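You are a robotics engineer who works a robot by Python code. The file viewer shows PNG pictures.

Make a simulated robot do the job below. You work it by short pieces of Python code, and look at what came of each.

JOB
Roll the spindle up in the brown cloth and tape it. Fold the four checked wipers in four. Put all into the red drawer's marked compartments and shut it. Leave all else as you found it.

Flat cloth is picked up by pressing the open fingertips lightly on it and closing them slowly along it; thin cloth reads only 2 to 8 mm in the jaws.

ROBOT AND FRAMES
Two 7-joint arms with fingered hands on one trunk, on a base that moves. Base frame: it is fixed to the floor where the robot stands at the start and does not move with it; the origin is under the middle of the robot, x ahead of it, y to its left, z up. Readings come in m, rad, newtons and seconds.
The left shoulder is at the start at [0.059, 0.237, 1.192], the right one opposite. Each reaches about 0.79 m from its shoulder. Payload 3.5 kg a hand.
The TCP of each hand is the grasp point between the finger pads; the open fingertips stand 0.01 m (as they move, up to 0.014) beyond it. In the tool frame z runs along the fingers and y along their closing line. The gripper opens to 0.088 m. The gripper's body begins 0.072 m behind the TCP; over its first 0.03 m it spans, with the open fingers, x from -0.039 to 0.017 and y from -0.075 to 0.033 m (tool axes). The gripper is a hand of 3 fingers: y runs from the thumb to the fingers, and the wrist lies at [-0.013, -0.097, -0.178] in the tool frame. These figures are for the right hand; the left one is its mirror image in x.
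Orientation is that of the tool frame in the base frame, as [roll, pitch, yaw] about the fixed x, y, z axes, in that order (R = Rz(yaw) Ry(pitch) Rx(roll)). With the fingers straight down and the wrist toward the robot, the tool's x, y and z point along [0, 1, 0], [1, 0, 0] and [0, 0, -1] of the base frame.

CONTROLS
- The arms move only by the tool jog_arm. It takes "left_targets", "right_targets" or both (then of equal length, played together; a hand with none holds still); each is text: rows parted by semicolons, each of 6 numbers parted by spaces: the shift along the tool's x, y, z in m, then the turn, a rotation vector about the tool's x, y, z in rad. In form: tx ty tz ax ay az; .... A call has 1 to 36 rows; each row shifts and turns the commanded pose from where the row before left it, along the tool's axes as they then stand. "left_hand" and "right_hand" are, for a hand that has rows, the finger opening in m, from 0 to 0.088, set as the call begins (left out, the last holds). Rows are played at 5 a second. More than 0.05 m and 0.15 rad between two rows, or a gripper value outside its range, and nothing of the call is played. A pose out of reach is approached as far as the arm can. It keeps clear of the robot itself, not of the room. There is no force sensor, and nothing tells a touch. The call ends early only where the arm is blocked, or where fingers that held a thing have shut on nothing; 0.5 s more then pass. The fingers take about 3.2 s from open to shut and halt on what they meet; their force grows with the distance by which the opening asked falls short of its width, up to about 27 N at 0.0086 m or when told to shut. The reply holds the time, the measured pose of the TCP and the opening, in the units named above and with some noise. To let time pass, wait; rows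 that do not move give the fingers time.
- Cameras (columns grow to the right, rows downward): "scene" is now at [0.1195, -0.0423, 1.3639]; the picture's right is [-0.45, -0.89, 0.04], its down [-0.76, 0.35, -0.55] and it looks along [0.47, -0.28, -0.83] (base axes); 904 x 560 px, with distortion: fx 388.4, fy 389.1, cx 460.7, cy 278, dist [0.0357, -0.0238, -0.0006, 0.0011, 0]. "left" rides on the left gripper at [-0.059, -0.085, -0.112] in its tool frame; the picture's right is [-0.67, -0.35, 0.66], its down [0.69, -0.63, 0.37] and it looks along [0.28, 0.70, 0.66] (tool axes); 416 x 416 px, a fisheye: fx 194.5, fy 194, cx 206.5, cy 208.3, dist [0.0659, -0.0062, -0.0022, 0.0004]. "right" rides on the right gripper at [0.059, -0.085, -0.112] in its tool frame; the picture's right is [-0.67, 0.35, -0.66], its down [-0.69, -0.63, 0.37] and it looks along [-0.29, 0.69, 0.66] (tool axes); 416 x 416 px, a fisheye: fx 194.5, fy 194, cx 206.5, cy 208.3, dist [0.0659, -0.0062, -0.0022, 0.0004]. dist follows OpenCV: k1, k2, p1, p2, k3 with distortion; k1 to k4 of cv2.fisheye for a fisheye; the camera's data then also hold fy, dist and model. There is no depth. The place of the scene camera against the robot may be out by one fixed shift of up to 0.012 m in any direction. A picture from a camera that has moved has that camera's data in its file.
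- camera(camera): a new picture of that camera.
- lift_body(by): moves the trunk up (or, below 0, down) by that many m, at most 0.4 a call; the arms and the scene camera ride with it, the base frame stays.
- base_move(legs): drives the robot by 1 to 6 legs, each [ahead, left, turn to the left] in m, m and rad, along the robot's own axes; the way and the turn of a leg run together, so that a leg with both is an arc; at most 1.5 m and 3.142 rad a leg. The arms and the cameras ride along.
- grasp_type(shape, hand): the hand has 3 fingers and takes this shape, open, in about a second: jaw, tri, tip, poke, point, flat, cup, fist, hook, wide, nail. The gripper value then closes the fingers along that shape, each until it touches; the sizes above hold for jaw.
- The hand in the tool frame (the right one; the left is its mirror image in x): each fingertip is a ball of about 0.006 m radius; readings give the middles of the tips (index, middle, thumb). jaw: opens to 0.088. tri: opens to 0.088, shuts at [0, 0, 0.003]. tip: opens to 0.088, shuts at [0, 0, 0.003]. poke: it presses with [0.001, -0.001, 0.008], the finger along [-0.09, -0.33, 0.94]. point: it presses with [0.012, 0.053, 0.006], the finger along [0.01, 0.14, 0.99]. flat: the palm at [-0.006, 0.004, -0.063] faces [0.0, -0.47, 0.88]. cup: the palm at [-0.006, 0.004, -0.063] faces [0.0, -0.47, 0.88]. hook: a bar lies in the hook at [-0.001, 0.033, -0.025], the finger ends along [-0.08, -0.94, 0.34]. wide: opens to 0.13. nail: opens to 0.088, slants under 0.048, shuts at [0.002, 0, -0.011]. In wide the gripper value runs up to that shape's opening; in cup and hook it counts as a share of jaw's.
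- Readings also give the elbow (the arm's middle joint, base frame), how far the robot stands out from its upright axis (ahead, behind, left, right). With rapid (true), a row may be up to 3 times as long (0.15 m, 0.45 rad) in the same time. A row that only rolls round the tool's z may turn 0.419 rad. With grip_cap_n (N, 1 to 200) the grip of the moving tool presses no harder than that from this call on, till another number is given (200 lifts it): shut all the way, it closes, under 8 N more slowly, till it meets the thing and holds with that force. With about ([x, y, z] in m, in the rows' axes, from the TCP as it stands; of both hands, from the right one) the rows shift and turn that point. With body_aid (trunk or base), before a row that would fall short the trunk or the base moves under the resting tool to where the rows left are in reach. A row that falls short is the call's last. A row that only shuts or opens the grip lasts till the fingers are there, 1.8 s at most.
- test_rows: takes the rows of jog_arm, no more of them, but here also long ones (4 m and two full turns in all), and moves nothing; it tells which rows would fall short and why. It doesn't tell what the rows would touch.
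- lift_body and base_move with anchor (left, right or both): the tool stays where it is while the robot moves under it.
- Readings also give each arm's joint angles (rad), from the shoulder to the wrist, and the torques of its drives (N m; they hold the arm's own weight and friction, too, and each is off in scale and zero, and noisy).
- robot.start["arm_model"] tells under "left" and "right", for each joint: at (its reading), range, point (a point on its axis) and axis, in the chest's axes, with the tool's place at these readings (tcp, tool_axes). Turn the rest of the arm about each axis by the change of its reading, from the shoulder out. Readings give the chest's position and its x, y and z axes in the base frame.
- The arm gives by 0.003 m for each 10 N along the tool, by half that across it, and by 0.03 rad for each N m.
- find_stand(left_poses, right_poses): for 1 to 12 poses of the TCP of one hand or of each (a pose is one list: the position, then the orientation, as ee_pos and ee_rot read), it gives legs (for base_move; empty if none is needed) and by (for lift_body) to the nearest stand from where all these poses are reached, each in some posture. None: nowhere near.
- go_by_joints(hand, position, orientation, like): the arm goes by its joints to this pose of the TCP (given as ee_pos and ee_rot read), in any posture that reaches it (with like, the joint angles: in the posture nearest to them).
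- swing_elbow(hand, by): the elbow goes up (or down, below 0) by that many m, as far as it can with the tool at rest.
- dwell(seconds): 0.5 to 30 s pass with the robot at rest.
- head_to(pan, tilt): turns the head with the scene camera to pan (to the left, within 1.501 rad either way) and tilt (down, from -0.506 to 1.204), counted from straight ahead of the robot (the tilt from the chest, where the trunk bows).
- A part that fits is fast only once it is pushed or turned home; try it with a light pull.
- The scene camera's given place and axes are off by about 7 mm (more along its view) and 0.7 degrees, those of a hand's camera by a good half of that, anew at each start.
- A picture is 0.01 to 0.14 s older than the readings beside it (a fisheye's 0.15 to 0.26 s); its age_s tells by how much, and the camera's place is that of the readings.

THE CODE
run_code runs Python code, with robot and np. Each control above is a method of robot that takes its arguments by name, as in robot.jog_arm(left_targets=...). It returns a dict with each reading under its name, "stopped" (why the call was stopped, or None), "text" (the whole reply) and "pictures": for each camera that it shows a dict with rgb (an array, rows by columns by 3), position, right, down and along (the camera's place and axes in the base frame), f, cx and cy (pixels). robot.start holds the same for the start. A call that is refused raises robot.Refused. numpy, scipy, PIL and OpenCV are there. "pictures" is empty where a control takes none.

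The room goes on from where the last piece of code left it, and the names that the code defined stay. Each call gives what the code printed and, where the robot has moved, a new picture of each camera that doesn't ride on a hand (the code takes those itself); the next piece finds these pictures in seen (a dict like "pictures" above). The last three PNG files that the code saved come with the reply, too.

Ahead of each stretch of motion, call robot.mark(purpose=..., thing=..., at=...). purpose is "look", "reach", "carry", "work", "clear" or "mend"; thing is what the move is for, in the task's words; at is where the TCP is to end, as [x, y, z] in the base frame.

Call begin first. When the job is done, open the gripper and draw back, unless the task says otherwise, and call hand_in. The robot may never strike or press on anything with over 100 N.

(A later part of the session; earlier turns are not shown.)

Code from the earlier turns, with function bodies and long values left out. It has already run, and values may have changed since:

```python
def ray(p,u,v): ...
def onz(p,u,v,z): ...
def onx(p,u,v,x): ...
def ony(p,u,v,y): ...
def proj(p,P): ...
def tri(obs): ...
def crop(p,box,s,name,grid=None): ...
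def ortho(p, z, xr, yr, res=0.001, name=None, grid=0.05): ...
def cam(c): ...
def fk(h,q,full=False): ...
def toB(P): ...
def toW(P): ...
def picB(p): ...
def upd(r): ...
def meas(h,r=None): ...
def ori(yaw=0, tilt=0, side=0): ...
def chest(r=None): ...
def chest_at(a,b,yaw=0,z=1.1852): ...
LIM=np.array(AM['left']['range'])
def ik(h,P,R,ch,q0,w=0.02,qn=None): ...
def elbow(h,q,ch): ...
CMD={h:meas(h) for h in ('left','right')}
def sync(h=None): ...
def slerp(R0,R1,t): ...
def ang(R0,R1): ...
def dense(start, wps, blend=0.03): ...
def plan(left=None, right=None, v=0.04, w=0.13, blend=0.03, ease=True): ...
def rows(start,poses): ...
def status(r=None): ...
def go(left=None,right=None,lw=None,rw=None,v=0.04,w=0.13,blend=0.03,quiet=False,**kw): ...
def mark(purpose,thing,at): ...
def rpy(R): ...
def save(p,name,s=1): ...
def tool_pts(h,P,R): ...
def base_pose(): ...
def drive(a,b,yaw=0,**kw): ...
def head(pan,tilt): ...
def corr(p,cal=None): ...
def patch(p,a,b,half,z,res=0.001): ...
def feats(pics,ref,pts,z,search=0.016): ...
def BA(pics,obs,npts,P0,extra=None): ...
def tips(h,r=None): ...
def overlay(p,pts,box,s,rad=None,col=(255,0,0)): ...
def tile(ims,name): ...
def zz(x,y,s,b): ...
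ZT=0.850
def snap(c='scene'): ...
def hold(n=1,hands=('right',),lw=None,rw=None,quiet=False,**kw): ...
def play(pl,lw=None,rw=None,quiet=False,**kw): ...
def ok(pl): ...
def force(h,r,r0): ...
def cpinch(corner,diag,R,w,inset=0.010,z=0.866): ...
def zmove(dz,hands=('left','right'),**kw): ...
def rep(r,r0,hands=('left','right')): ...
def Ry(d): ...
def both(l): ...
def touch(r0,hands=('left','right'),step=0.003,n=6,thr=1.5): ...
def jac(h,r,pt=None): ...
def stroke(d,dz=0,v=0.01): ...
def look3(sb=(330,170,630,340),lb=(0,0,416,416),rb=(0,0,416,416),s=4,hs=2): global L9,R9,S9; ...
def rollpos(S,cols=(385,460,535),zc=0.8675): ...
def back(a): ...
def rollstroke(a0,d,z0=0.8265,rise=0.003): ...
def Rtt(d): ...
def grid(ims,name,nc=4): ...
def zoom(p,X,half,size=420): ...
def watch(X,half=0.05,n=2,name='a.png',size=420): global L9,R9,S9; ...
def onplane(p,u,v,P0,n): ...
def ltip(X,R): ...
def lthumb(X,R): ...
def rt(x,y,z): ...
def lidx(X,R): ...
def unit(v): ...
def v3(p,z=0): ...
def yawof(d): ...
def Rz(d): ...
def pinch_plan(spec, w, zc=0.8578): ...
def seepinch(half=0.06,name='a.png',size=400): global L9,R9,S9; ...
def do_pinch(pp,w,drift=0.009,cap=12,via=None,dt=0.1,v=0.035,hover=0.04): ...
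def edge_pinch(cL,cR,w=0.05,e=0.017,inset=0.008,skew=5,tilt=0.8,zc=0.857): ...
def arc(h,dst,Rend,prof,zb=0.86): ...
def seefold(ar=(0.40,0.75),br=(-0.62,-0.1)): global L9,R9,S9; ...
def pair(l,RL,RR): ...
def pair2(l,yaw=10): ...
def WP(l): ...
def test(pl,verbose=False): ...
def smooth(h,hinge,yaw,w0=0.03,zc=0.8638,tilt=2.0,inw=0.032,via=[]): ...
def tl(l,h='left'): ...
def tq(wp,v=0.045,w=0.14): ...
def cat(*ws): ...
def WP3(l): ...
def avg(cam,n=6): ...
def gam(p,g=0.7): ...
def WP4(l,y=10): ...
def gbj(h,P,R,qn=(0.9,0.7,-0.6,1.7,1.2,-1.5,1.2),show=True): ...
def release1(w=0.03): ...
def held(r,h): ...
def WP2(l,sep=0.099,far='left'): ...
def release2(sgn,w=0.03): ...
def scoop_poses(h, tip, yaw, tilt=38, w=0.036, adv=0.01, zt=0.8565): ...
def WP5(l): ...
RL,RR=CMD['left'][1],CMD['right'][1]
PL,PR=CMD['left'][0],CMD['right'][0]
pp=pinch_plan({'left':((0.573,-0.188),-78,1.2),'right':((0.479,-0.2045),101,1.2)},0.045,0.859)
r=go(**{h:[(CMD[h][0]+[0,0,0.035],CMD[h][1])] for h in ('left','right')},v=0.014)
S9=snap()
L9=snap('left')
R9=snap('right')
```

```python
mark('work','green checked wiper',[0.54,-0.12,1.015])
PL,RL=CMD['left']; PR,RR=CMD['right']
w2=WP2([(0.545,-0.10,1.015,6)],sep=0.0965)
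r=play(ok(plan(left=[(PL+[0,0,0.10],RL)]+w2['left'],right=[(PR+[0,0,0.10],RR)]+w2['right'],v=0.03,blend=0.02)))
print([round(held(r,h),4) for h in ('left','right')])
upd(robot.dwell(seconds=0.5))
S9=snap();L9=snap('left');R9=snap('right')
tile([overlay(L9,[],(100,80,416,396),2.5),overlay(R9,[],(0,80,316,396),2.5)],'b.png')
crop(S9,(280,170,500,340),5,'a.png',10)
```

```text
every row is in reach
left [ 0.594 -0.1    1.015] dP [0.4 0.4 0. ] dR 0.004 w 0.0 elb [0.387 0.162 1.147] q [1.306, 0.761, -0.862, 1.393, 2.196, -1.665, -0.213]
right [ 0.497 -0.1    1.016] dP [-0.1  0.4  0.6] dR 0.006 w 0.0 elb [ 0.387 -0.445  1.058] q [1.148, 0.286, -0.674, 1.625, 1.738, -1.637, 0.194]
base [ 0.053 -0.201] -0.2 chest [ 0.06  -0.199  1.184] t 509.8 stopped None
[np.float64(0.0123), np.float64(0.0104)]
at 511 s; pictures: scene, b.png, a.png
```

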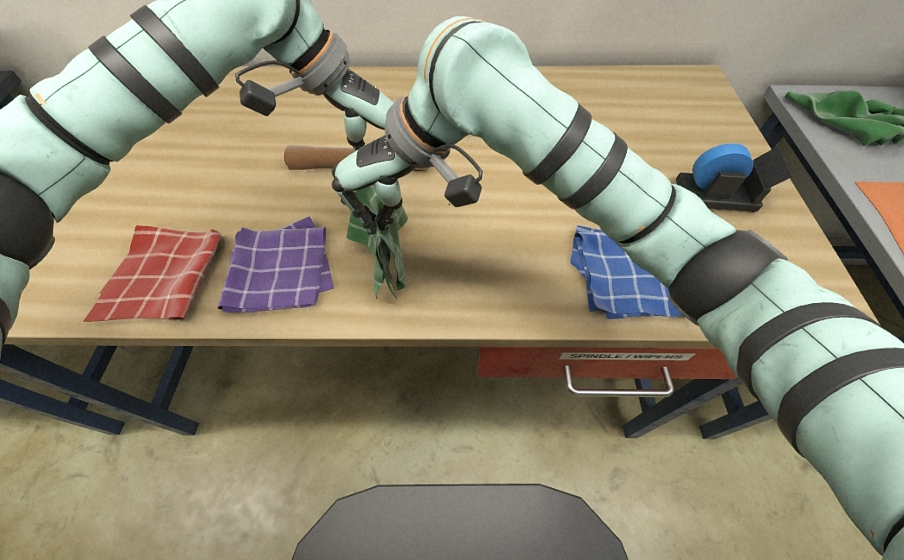

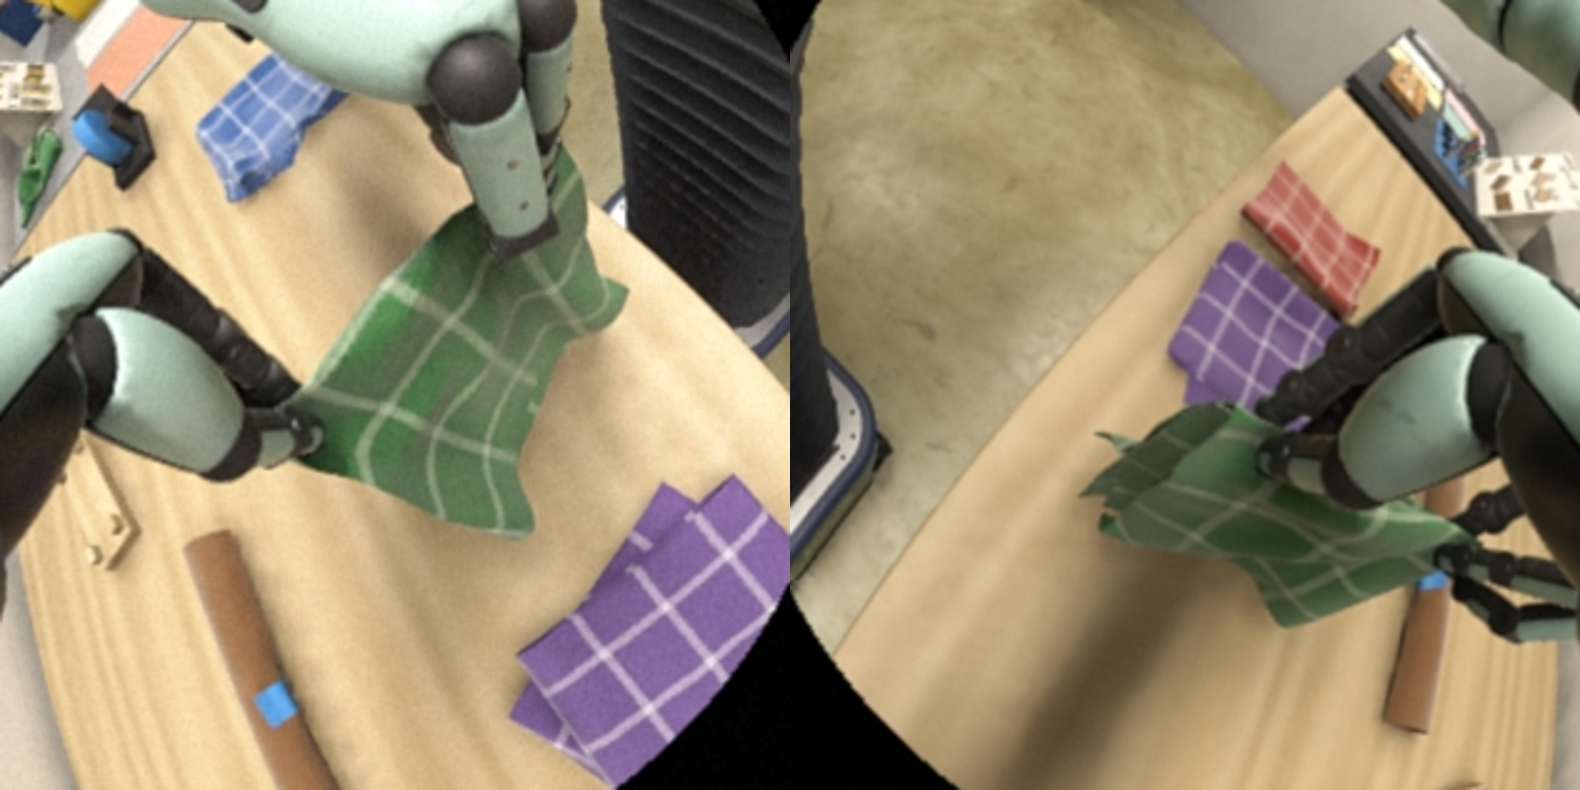

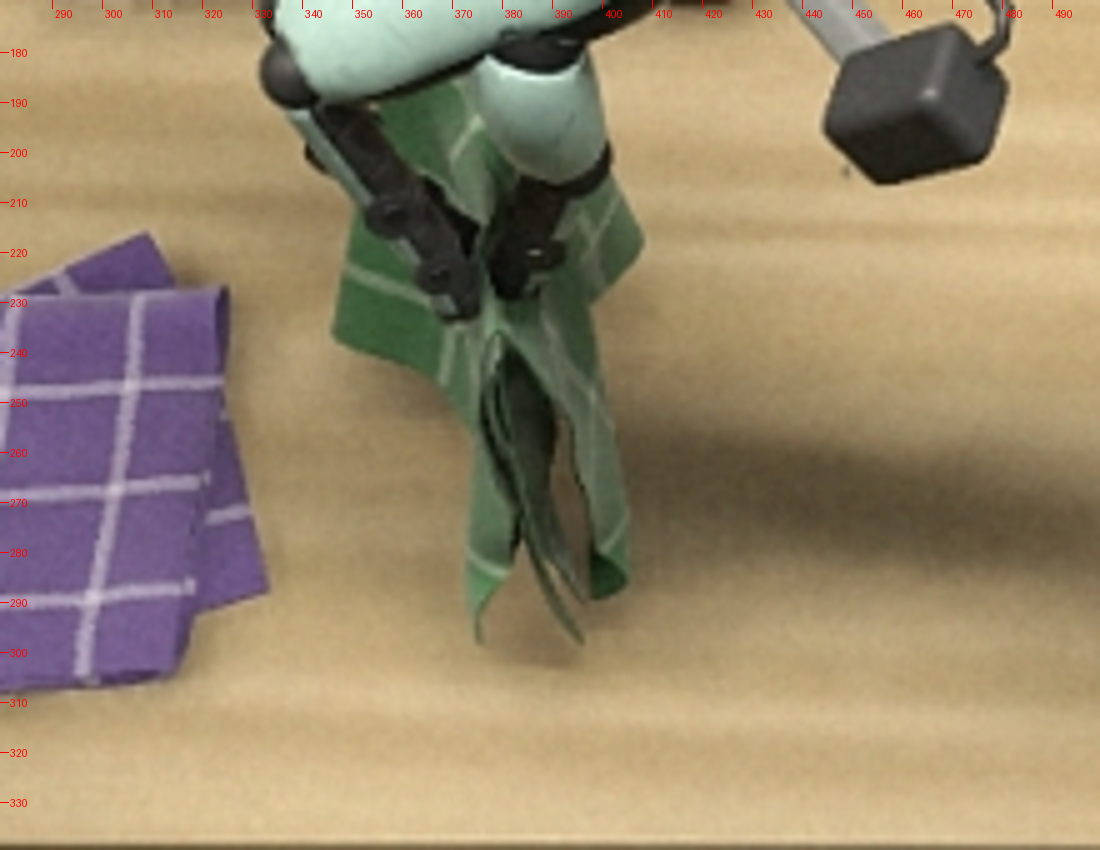

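```python
t1=tri([(S9,408,218),(R9,(1280-790)/2.5,80+625/2.5)]); t2=tri([(S9,396,298),(R9,(1080-790)/2.5,80+496/2.5)]); t3=tri([(S9,346,238),(L9,100+532/2.5,80+532/2.5)])
print(t1,t2,t3)
zc=0.986
path=[(0.542,-0.095,zc+0.002,13),(0.54,-0.17,zc-0.012,16),(0.54,-0.225,0.952,17),(0.54,-0.275,0.92,18),(0.54,-0.31,0.89,19),(0.54,-0.331,0.870,20)]
mark('work','green checked wiper',[0.54,-0.331,0.870])
r=play(ok(plan(**WP2(path,sep=0.0965),v=0.023,blend=0.02)))
S9=snap();L9=snap('left');R9=snap('right')
tile([overlay(L9,[],(100,80,416,396),2.5),overlay(R9,[],(0,80,316,396),2.5)],'b.png')
ortho(S9,ZT+0.006,(0.42,0.68),(-0.44,-0.12),0.0004,'c.png',0.02);
```

```text
(array([ 0.61 , -0.121,  0.895]), [0.0003, 0.0003]) (array([ 0.482, -0.108,  0.865]), [0.0004, 0.0004]) (array([ 0.573, -0.027,  0.892]), [0.0007, 0.0007])
left hand would fall short: row 13, 14 (row 13: the arm is stretched; short by 0.006 m and 0.0 rad; the last pose is in reach with the trunk moved by -0.15 m; with body_aid the robot looks for a place from which the rows are in reach)
Traceback (most recent call last):
  File "code171", line 7, in <module>
    r=play(ok(plan(**WP2(path,sep=0.0965),v=0.023,blend=0.02)))
           ~~^^^^^^^^^^^^^^^^^^^^^^^^^^^^^^^^^^^^^^^^^^^^^^^^^
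  File "code19", line 19, in ok
    if 'every row is in reach' not in r['text']: raise RuntimeError('not in reach')
                                                 ^^^^^^^^^^^^^^^^^^^^^^^^^^^^^^^^^^
RuntimeError: not in reach
at 511 s; pictures: scene
```

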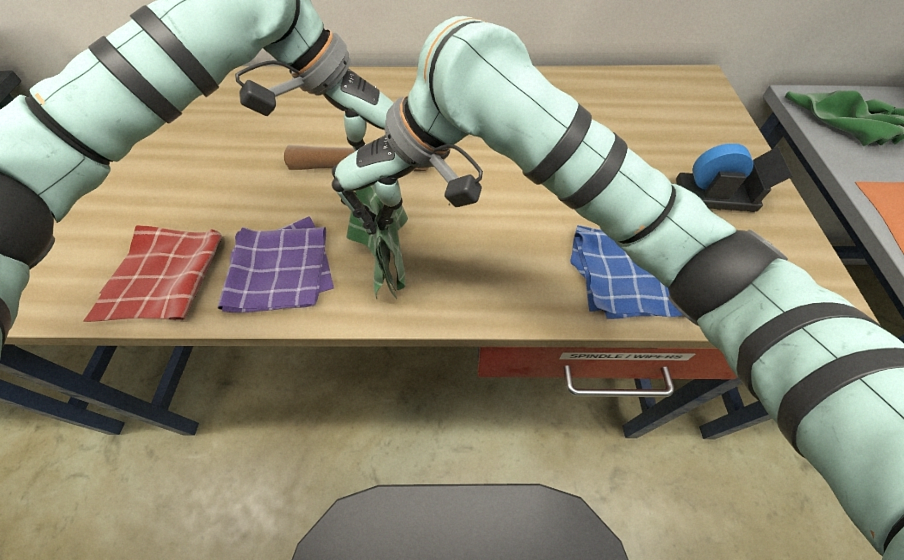

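```python
import inspect
status()
p=snap('scene'); save(p,'s.png',1.5)
```

```text
left [ 0.594 -0.1    1.015] dP [0.4 0.4 0. ] dR 0.004 w 0.0 elb [0.387 0.162 1.147] q [1.306, 0.761, -0.862, 1.393, 2.194, -1.665, -0.211]
right [ 0.497 -0.1    1.015] dP [-0.1  0.5  0.4] dR 0.003 w 0.0 elb [ 0.387 -0.445  1.057] q [1.147, 0.286, -0.674, 1.627, 1.737, -1.635, 0.192]
base [ 0.053 -0.201] -0.2 chest [ 0.06  -0.199  1.184] t 510.5 stopped None
at 511 s; pictures: s.png
```

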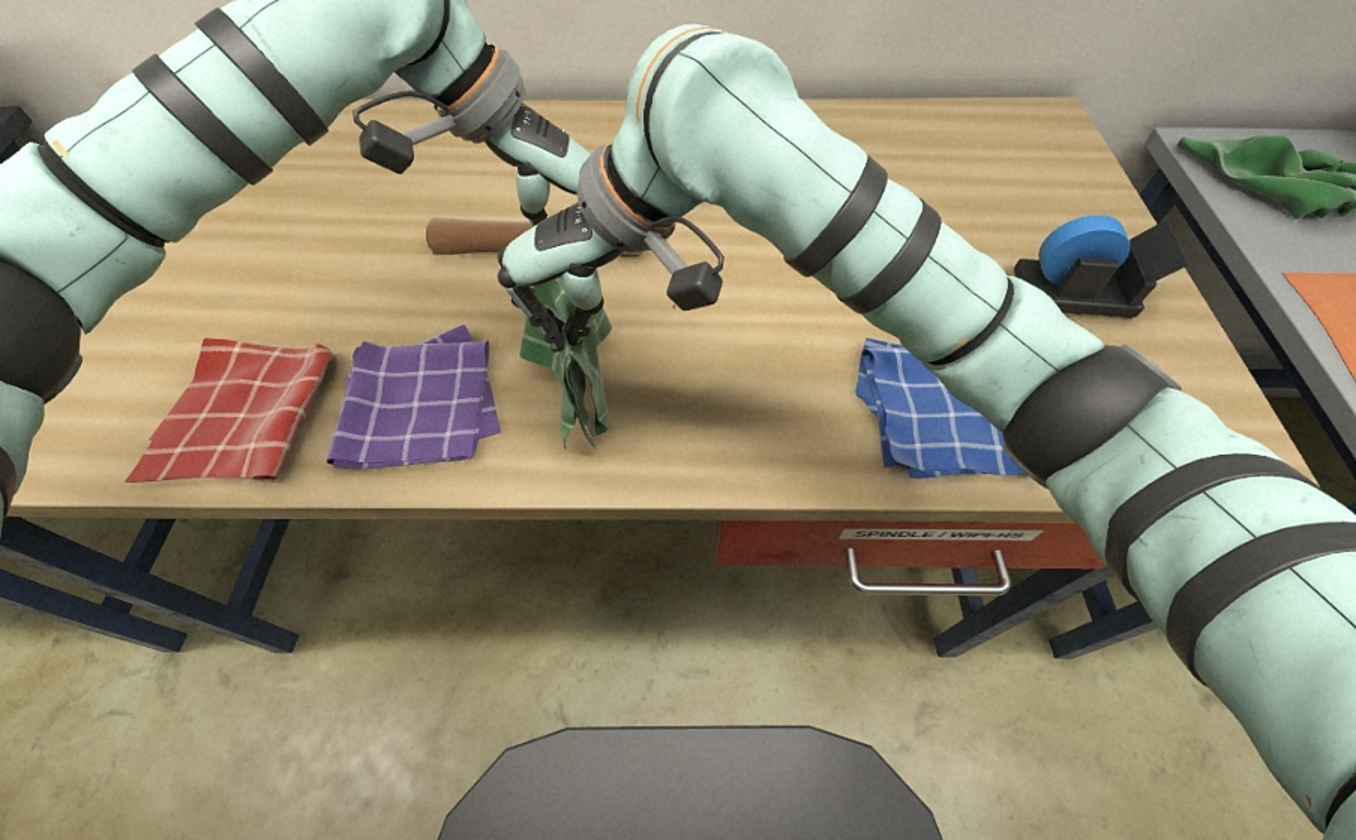

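```python
path=[(0.540,-0.097,0.988,13),(0.536,-0.17,0.974,16),(0.532,-0.225,0.952,17),(0.529,-0.272,0.92,18),(0.527,-0.304,0.89,18),(0.526,-0.324,0.870,18)]
pl=plan(**WP2(path,sep=0.0965),v=0.023)
r=test(pl); print(r['text'][:600])
```

```text
every row is in reach
every row is in reach
left fingertips at the last pose, as now bent (base frame): [[0.613, -0.238, 0.867], [0.624, -0.237, 0.866], [0.613, -0.227, 0.87]]
right fingertips at the last pose, as now bent (base frame): [[0.512, -0.254, 0.868], [0.53, -0.249, 0.867], [0.522, -0.262, 0.864]]
at 511 s; pictures: scene
```

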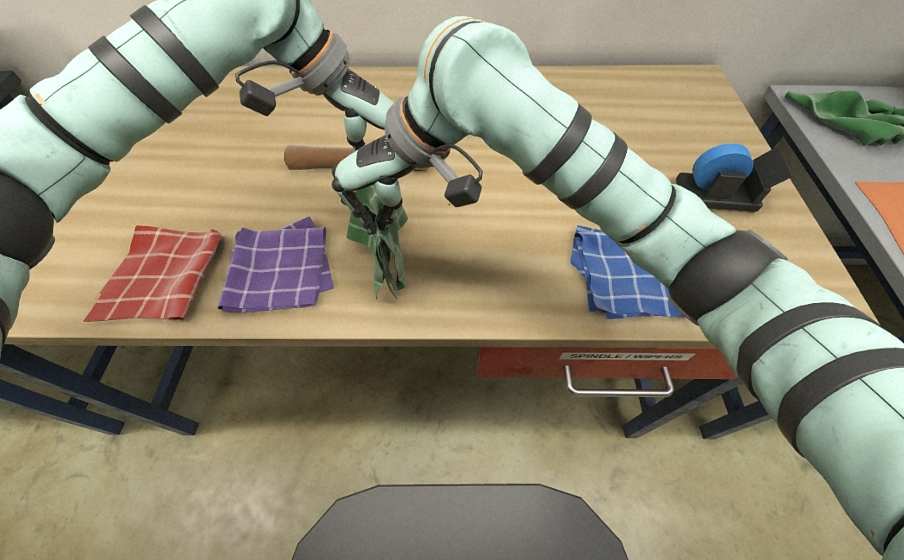

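```python
status()
path=[(0.540,-0.097,0.988,13),(0.536,-0.17,0.974,16),(0.532,-0.225,0.952,17),(0.529,-0.272,0.92,18),(0.527,-0.304,0.89,18),(0.526,-0.324,0.870,18)]
assert abs(CMD['right'][0][2]-1.016)<0.005
mark('work','green checked wiper',[0.478,-0.324,0.87])
r=play(ok(plan(**WP2(path,sep=0.0965),v=0.023)))
seefold((0.40,0.75),(-0.45,-0.05))
```

```text
left [ 0.594 -0.1    1.015] dP [0.4 0.4 0. ] dR 0.004 w 0.0 elb [0.387 0.162 1.147] q [1.306, 0.761, -0.862, 1.393, 2.194, -1.665, -0.211]
right [ 0.497 -0.1    1.015] dP [-0.1  0.5  0.4] dR 0.003 w 0.0 elb [ 0.387 -0.445  1.057] q [1.147, 0.286, -0.674, 1.627, 1.737, -1.635, 0.192]
base [ 0.053 -0.201] -0.2 chest [ 0.06  -0.199  1.184] t 510.5 stopped None
every row is in reach
left [ 0.574 -0.326  0.869] dP [ 0.2 -2.1 -0.7] dR 0.002 w 0.0 elb [ 0.382 -0.086  1.114] q [1.457, -0.072, -1.075, 0.56, 1.792, -1.419, -0.309]
right [ 0.477 -0.325  0.871] dP [-0.6 -1.3  0.6] dR 0.004 w 0.0 elb [ 0.229 -0.595  0.956] q [0.438, 0.62, -0.319, 1.775, 1.974, -1.555, -0.546]
base [ 0.053 -0.201] -0.2 chest [ 0.059 -0.201  1.185] t 514.0 stopped None
at 514 s; pictures: scene, b.png, c.png
```

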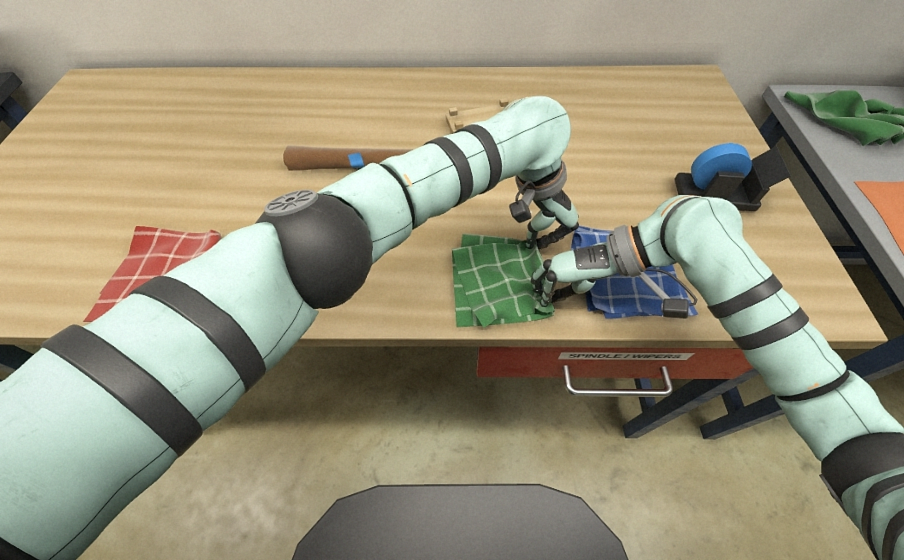

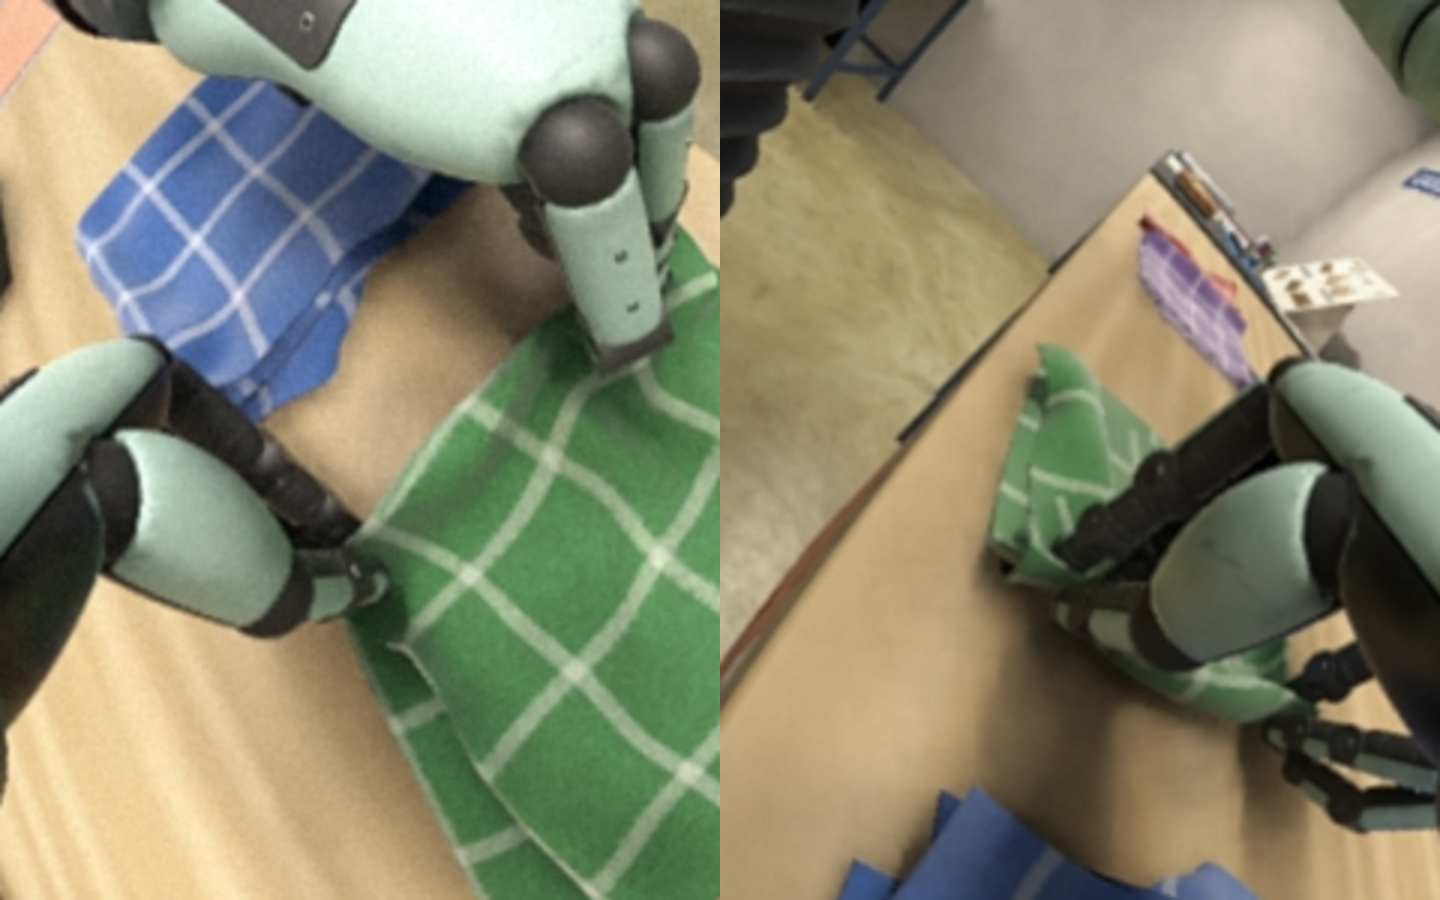

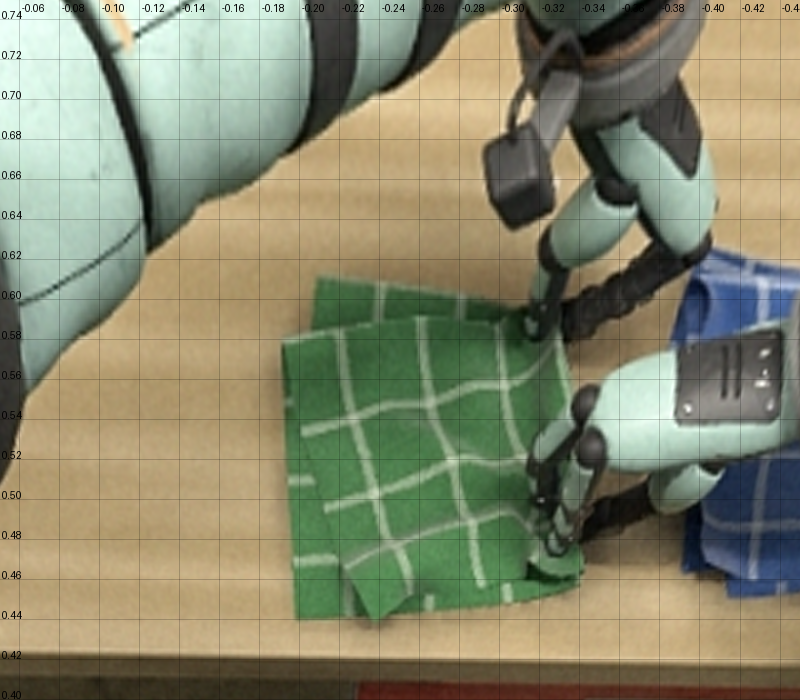

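```python
mark('clear','green checked wiper',[0.478,-0.337,0.93])
pl={h:[(CMD[h][0]+[0,-0.0025*i,0.0012*i],CMD[h][1]) for i in range(1,6)] for h in ('left','right')}
pl['left']=[(CMD['left'][0]+[-0.0004*i,-0.0018*i,0.0014*i],CMD['left'][1]) for i in range(1,6)]
play(ok(pl),lw=0.028,rw=0.028,quiet=True)
pl={h:[(CMD[h][0]+[0,0,0.045],CMD[h][1])] for h in ('left','right')}
r=play(ok(plan(**pl,v=0.02)))
seefold((0.40,0.75),(-0.45,-0.05))
print(r['text'])
```

```text
every row is in reach
every row is in reach
left [ 0.573 -0.335  0.921] dP [ 0.5 -2.1 -0.7] dR 0.000 w 0.0283 elb [ 0.395 -0.08   1.162] q [1.635, 0.014, -1.356, 0.663, 2.126, -1.37, -0.237]
right [ 0.477 -0.336  0.921] dP [-0.9  0.2  0.5] dR 0.007 w 0.0283 elb [ 0.243 -0.616  0.98 ] q [0.496, 0.716, -0.297, 1.862, 2.07, -1.58, -0.422]
base [ 0.053 -0.201] -0.2 chest [ 0.06  -0.201  1.185] t 517.3 stopped None
time_s: 517.3
left_ee_pos: [0.6151, -0.2489, 0.9213]
left_ee_rot: [-2.827, 0.0, 0.18]
left_width: 0.0283
left_shape: jaw
left_fingertips: [[-0.0043, 0.0204, 0.0031], [0.009, 0.0209, 0.0041], [0.0005, -0.0211, 0.0027]]
left_joint angles: [1.635, 0.014, -1.356, 0.663, 2.126, -1.37, -0.237]
left_joint torques: [15.17, 4.44, 4.04, 0.07, 0.19, 0.16, -0.04]
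left_elbow: [0.402, -0.022, 1.162]
right_ee_pos: [0.5204, -0.2639, 0.9215]
right_ee_rot: [2.831, -0.005, -3.034]
right_width: 0.0283
right_shape: jaw
right_fingertips: [[0.0051, 0.0197, 0.0025], [-0.0084, 0.0201, 0.0031], [0.0006, -0.0202, 0.0015]]
right_joint angles: [0.496, 0.716, -0.297, 1.862, 2.07, -1.58, -0.422]
right_joint torques: [9.52, 7.34, 3.81, 2.4, 0.41, 0.37, 0.08]
right_elbow: [0.329, -0.575, 0.98]
left joints allow a turn about the tool's z of: [0.0, -1.222]
right joints allow a turn about the tool's z of: [2.094, -1.396]
trunk travel left (down, up): [-0.26, 0.194]
robot x, y, heading: [0.0814, -0.1911, 0.142]
stands out: [0.58, 0.25, 0.31, 0.5]
chest position: [0.088, -0.1905, 1.1845]
chest axes: [[0.9842, 0.1433, -0.1039], [-0.1439, 0.9896, 0.0016], [0.103, 0.0134, 0.9946]]
head pan, tilt: [0.002, 0.899]
at 517 s; pictures: scene, b.png, c.png
```

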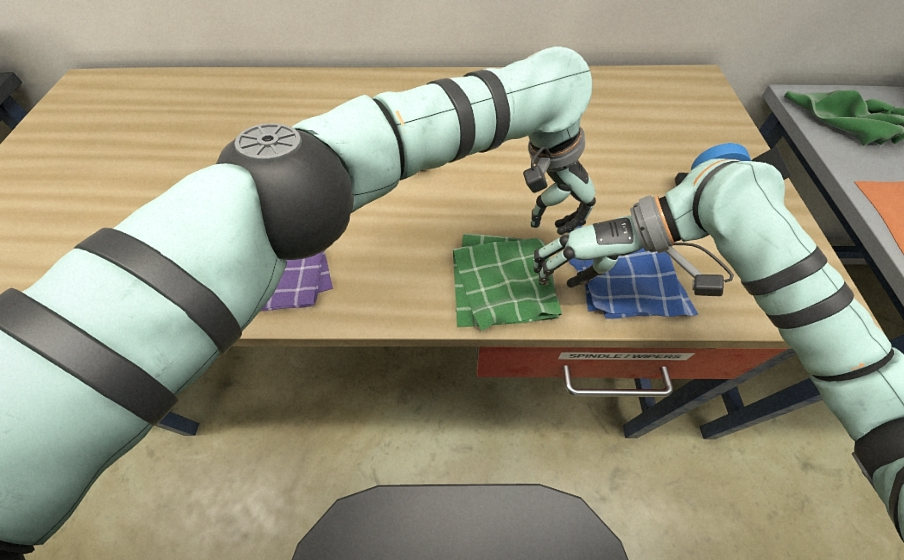

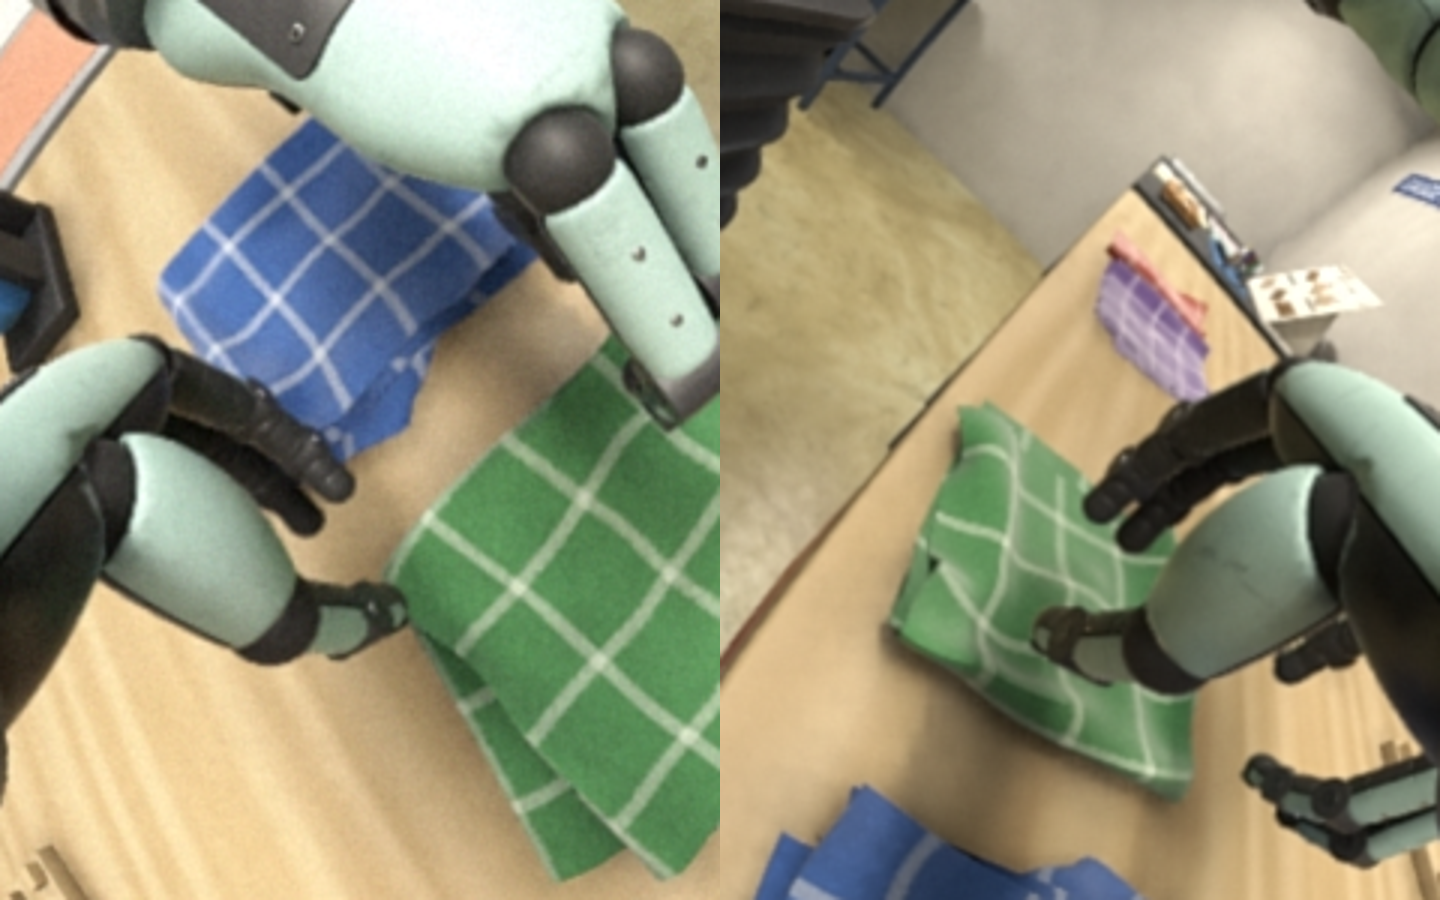

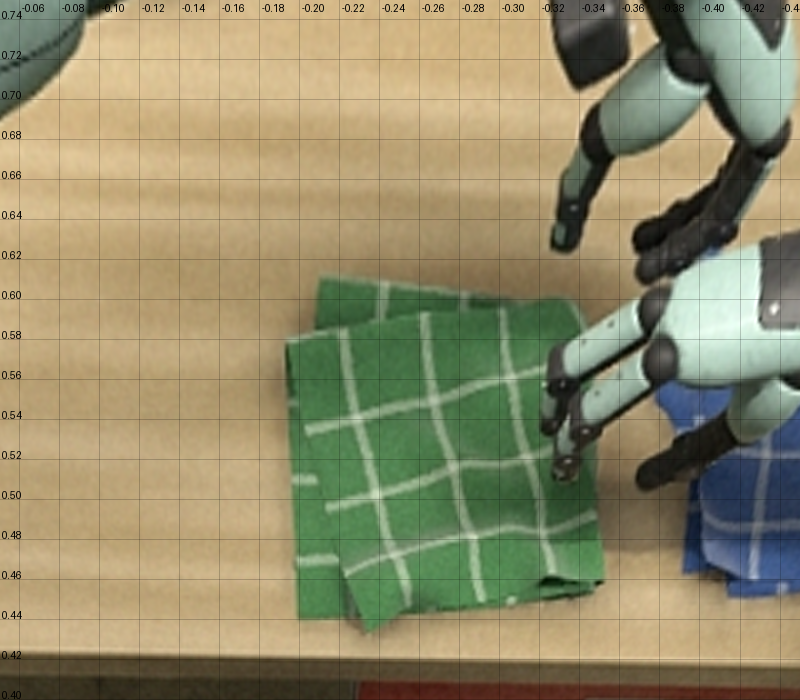

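```python
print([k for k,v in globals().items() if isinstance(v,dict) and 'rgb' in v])
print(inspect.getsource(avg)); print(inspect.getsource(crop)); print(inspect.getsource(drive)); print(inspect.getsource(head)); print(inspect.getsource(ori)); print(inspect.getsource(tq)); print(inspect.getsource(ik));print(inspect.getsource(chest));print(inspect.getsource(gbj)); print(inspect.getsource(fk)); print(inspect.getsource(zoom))
A=avg('right',6)
from PIL import Image
im=Image.fromarray(np.clip(A['rgb'],0,255).astype(np.uint8)).crop((240,130,310,190)).resize((1050,900),Image.BICUBIC); im.save('a.png')
```

```text
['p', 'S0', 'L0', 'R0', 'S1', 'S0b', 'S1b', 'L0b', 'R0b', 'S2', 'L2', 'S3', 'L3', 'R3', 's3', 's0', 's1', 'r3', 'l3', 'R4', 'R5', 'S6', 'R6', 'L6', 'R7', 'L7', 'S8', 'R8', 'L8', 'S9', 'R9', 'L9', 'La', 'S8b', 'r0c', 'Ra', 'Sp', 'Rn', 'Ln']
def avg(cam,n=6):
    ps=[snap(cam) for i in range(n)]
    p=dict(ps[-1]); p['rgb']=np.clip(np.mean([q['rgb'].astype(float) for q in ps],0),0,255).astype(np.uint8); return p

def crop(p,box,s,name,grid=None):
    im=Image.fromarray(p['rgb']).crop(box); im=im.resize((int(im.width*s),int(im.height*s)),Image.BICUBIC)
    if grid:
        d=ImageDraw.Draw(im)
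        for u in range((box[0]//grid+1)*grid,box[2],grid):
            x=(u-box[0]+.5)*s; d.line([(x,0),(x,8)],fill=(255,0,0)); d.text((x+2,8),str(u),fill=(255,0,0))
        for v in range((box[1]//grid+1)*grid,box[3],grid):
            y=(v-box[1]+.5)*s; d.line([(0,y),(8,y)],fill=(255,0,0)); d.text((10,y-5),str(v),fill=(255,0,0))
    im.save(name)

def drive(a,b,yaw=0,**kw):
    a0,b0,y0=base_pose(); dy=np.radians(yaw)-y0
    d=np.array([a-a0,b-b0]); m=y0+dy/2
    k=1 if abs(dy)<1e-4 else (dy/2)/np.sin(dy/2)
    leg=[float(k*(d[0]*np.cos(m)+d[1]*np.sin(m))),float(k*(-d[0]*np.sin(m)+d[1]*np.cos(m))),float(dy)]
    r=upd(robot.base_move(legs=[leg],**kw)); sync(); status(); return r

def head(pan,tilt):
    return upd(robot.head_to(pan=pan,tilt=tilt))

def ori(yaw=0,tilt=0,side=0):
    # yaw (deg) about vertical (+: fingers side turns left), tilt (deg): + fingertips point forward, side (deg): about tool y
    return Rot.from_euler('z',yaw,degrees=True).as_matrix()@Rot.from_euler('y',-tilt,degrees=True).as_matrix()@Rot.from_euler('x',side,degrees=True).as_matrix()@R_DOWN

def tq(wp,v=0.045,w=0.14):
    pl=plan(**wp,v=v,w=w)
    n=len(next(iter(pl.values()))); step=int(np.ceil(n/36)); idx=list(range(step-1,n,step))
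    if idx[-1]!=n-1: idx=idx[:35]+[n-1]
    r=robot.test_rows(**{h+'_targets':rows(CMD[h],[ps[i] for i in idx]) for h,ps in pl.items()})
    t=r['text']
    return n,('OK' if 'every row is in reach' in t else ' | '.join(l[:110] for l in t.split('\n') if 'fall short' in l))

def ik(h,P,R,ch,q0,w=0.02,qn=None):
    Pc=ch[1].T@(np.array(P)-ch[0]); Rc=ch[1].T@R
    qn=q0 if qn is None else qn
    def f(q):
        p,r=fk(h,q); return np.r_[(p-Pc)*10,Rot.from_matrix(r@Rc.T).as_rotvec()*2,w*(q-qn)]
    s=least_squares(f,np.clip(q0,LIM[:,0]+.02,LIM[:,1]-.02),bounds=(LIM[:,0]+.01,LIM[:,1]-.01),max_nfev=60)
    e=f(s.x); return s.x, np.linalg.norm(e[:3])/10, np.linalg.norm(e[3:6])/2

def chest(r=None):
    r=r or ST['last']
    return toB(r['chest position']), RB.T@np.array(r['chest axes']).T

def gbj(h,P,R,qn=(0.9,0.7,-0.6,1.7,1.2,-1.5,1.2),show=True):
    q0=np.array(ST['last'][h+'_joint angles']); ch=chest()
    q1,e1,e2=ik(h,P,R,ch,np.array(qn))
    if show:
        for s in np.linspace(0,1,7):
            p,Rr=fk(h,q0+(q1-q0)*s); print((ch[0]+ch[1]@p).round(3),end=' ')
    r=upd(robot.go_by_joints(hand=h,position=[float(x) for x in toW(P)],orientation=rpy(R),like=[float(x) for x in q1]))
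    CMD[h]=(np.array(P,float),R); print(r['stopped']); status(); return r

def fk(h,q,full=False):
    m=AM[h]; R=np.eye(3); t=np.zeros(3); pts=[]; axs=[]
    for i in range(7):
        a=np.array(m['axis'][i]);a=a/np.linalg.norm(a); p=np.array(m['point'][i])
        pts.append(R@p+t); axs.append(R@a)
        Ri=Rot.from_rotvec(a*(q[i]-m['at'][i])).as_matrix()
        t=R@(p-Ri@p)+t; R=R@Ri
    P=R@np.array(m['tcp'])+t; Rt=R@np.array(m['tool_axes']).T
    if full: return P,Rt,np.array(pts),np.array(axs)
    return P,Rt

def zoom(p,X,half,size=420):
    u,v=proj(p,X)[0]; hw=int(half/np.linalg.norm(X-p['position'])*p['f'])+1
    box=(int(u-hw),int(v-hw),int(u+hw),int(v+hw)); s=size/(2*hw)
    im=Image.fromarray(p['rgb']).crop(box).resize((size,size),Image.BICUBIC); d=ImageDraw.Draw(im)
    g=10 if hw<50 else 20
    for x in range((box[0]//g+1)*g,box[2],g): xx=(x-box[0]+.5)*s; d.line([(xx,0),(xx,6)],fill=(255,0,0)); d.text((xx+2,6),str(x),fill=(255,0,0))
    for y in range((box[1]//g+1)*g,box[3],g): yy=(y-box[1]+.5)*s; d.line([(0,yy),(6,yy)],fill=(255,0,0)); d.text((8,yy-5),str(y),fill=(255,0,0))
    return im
at 517 s; pictures: a.png
```

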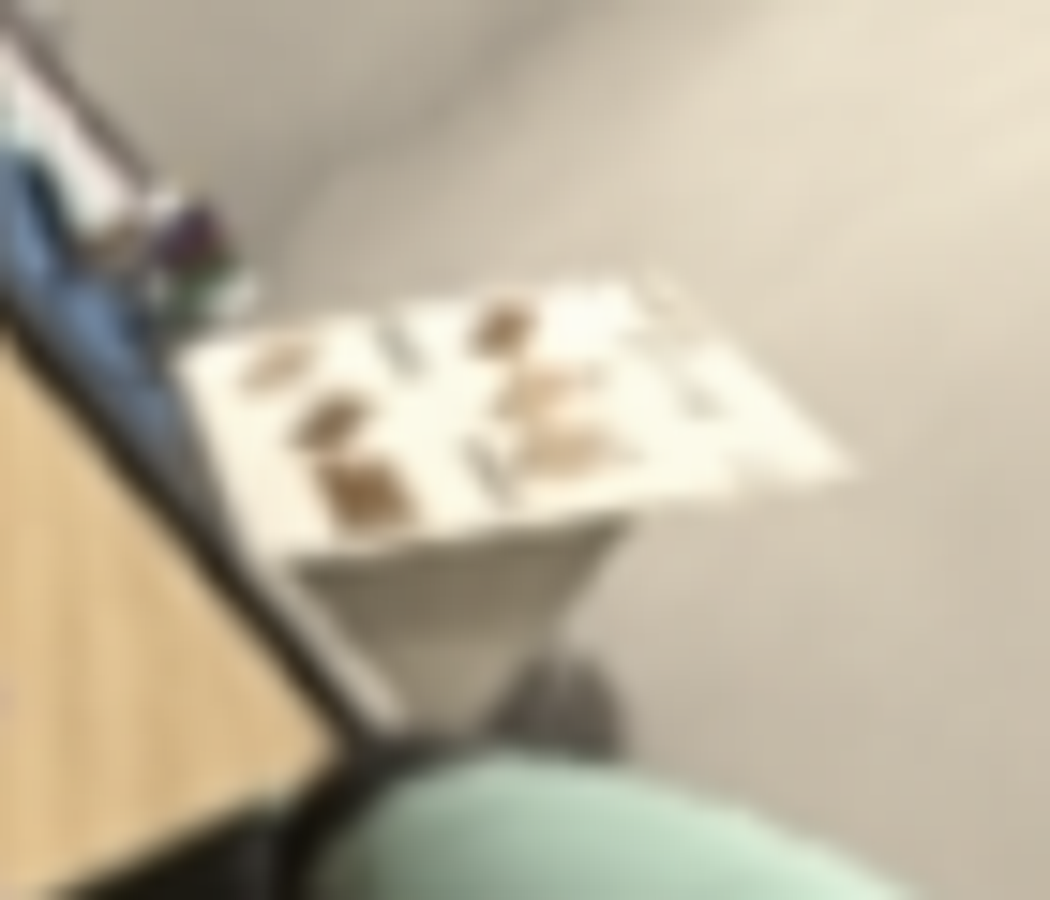

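```python
for k in ['S0','S1','S2','S3','S6','S8','Sp','S8b']:
    print(k, np.round(globals()[k]['position'],2), np.round(globals()[k]['along'],2))
ims=[Image.fromarray(globals()[k]['rgb']) for k in ['S1','S2','S8','Sp']]
W=Image.new('RGB',(1790,1110))
for i,im in enumerate(ims): W.paste(im.resize((895,555)),((i%2)*895,(i//2)*555))
W.save('a.png')
```

```text
S0 [ 0.12 -0.04  1.36] [ 0.47 -0.28 -0.83]
S1 [0.13 0.04 1.38] [ 0.59  0.32 -0.74]
S2 [0.14 0.02 1.38] [ 0.63  0.23 -0.75]
S3 [ 0.31 -0.02  1.37] [ 0.57 -0.13 -0.81]
S6 [ 0.21 -0.    1.36] [ 0.54 -0.   -0.84]
S8 [ 0.21 -0.01  1.36] [ 0.54 -0.   -0.84]
Sp [ 0.31 -0.02  1.36] [ 0.54 -0.   -0.84]
S8b [ 0.21 -0.01  1.36] [ 0.54 -0.   -0.84]
at 517 s; pictures: a.png
```

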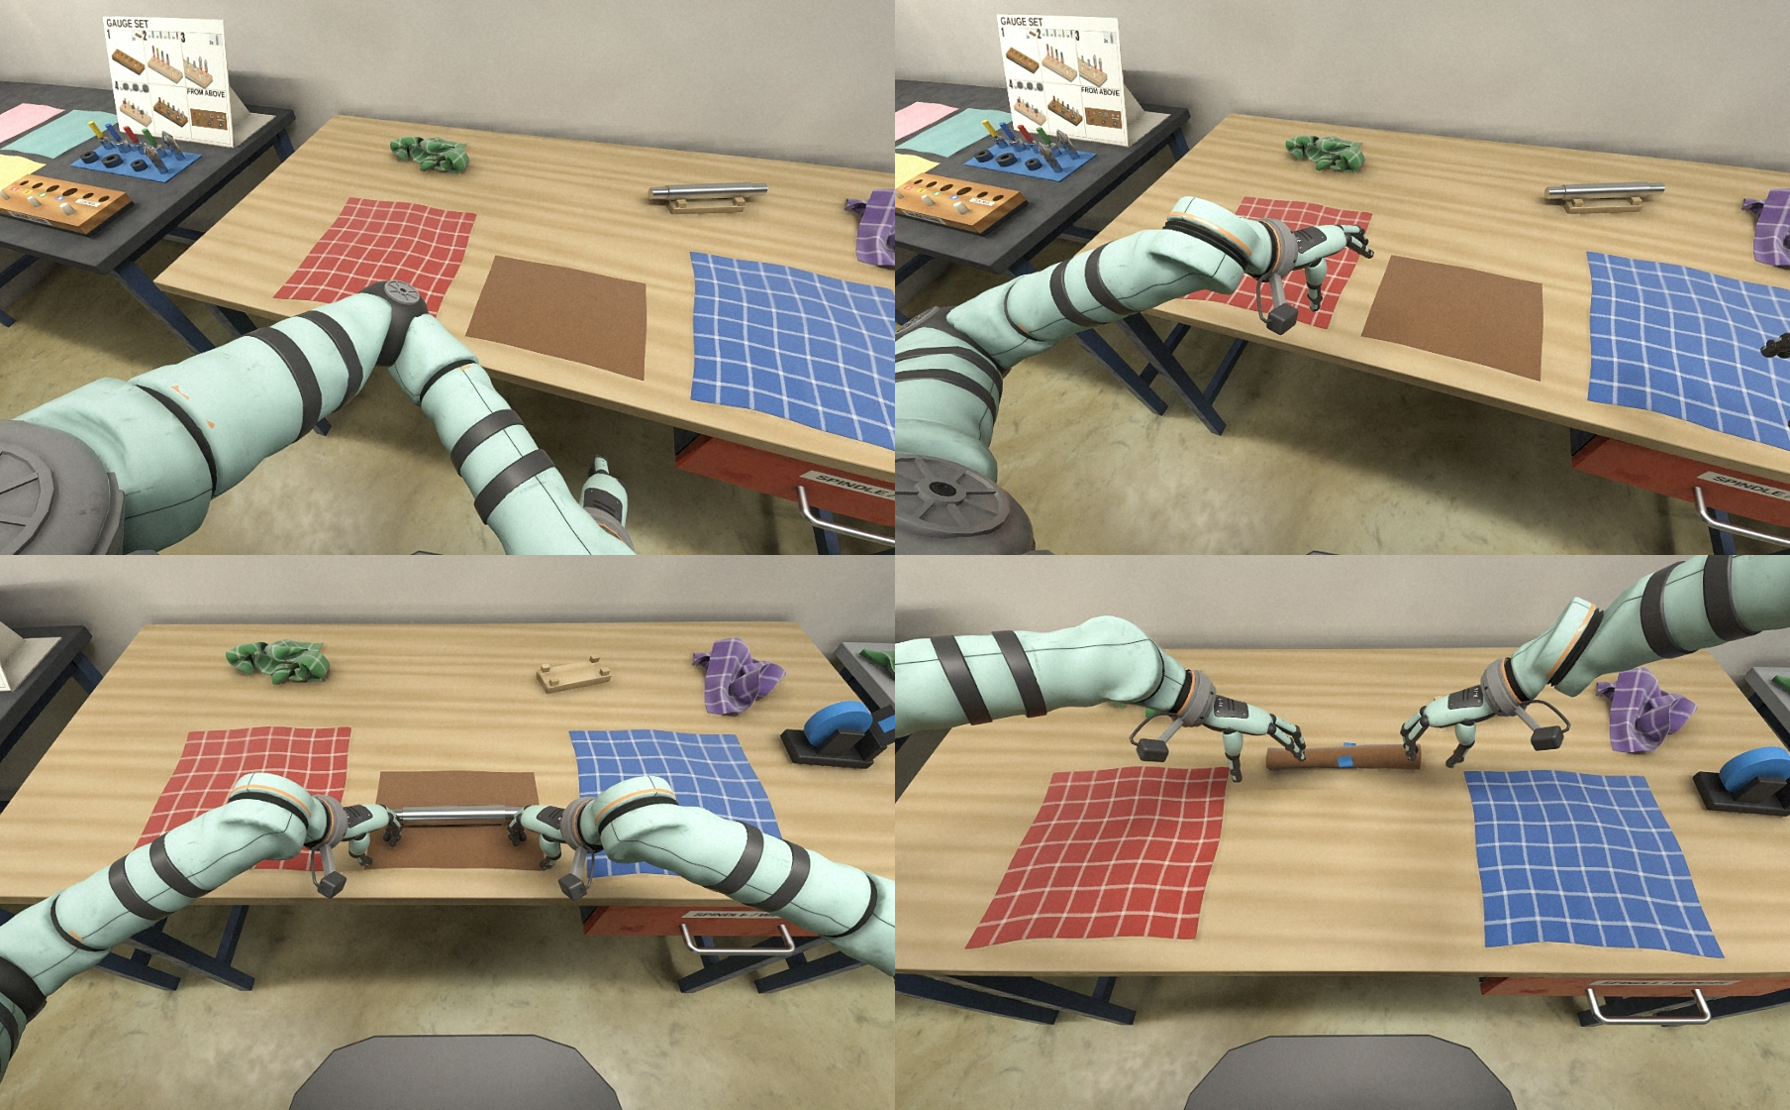

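```python
Sx=avg('scene',4); Rx=avg('right',3); Lx=avg('left',3)
print(Sx['position'],Sx['along'])
for z in [0.67,0.8,1.0]:
    print(z,np.round(onz(Sx,452,559,z),3))
crop(Sx,(460,330,800,430),5,'a.png',20)
tile([overlay(Lx,[],(0,0,416,416),2),overlay(Rx,[],(0,0,416,416),2)],'b.png')
print(LIM)
```

```text
[ 0.196 -0.206  1.362] [ 0.54   0.001 -0.841]
0.67 [ 0.162 -0.188  0.67 ]
0.8 [ 0.169 -0.191  0.8  ]
1.0 [ 0.179 -0.197  1.   ]
[[-1.152  2.967]
 [-0.401  2.566]
 [-2.566  2.566]
 [ 0.035  2.513]
 [-2.862  2.862]
 [-2.862  2.862]
 [-3.002  3.002]]
at 517 s; pictures: a.png, b.png
```

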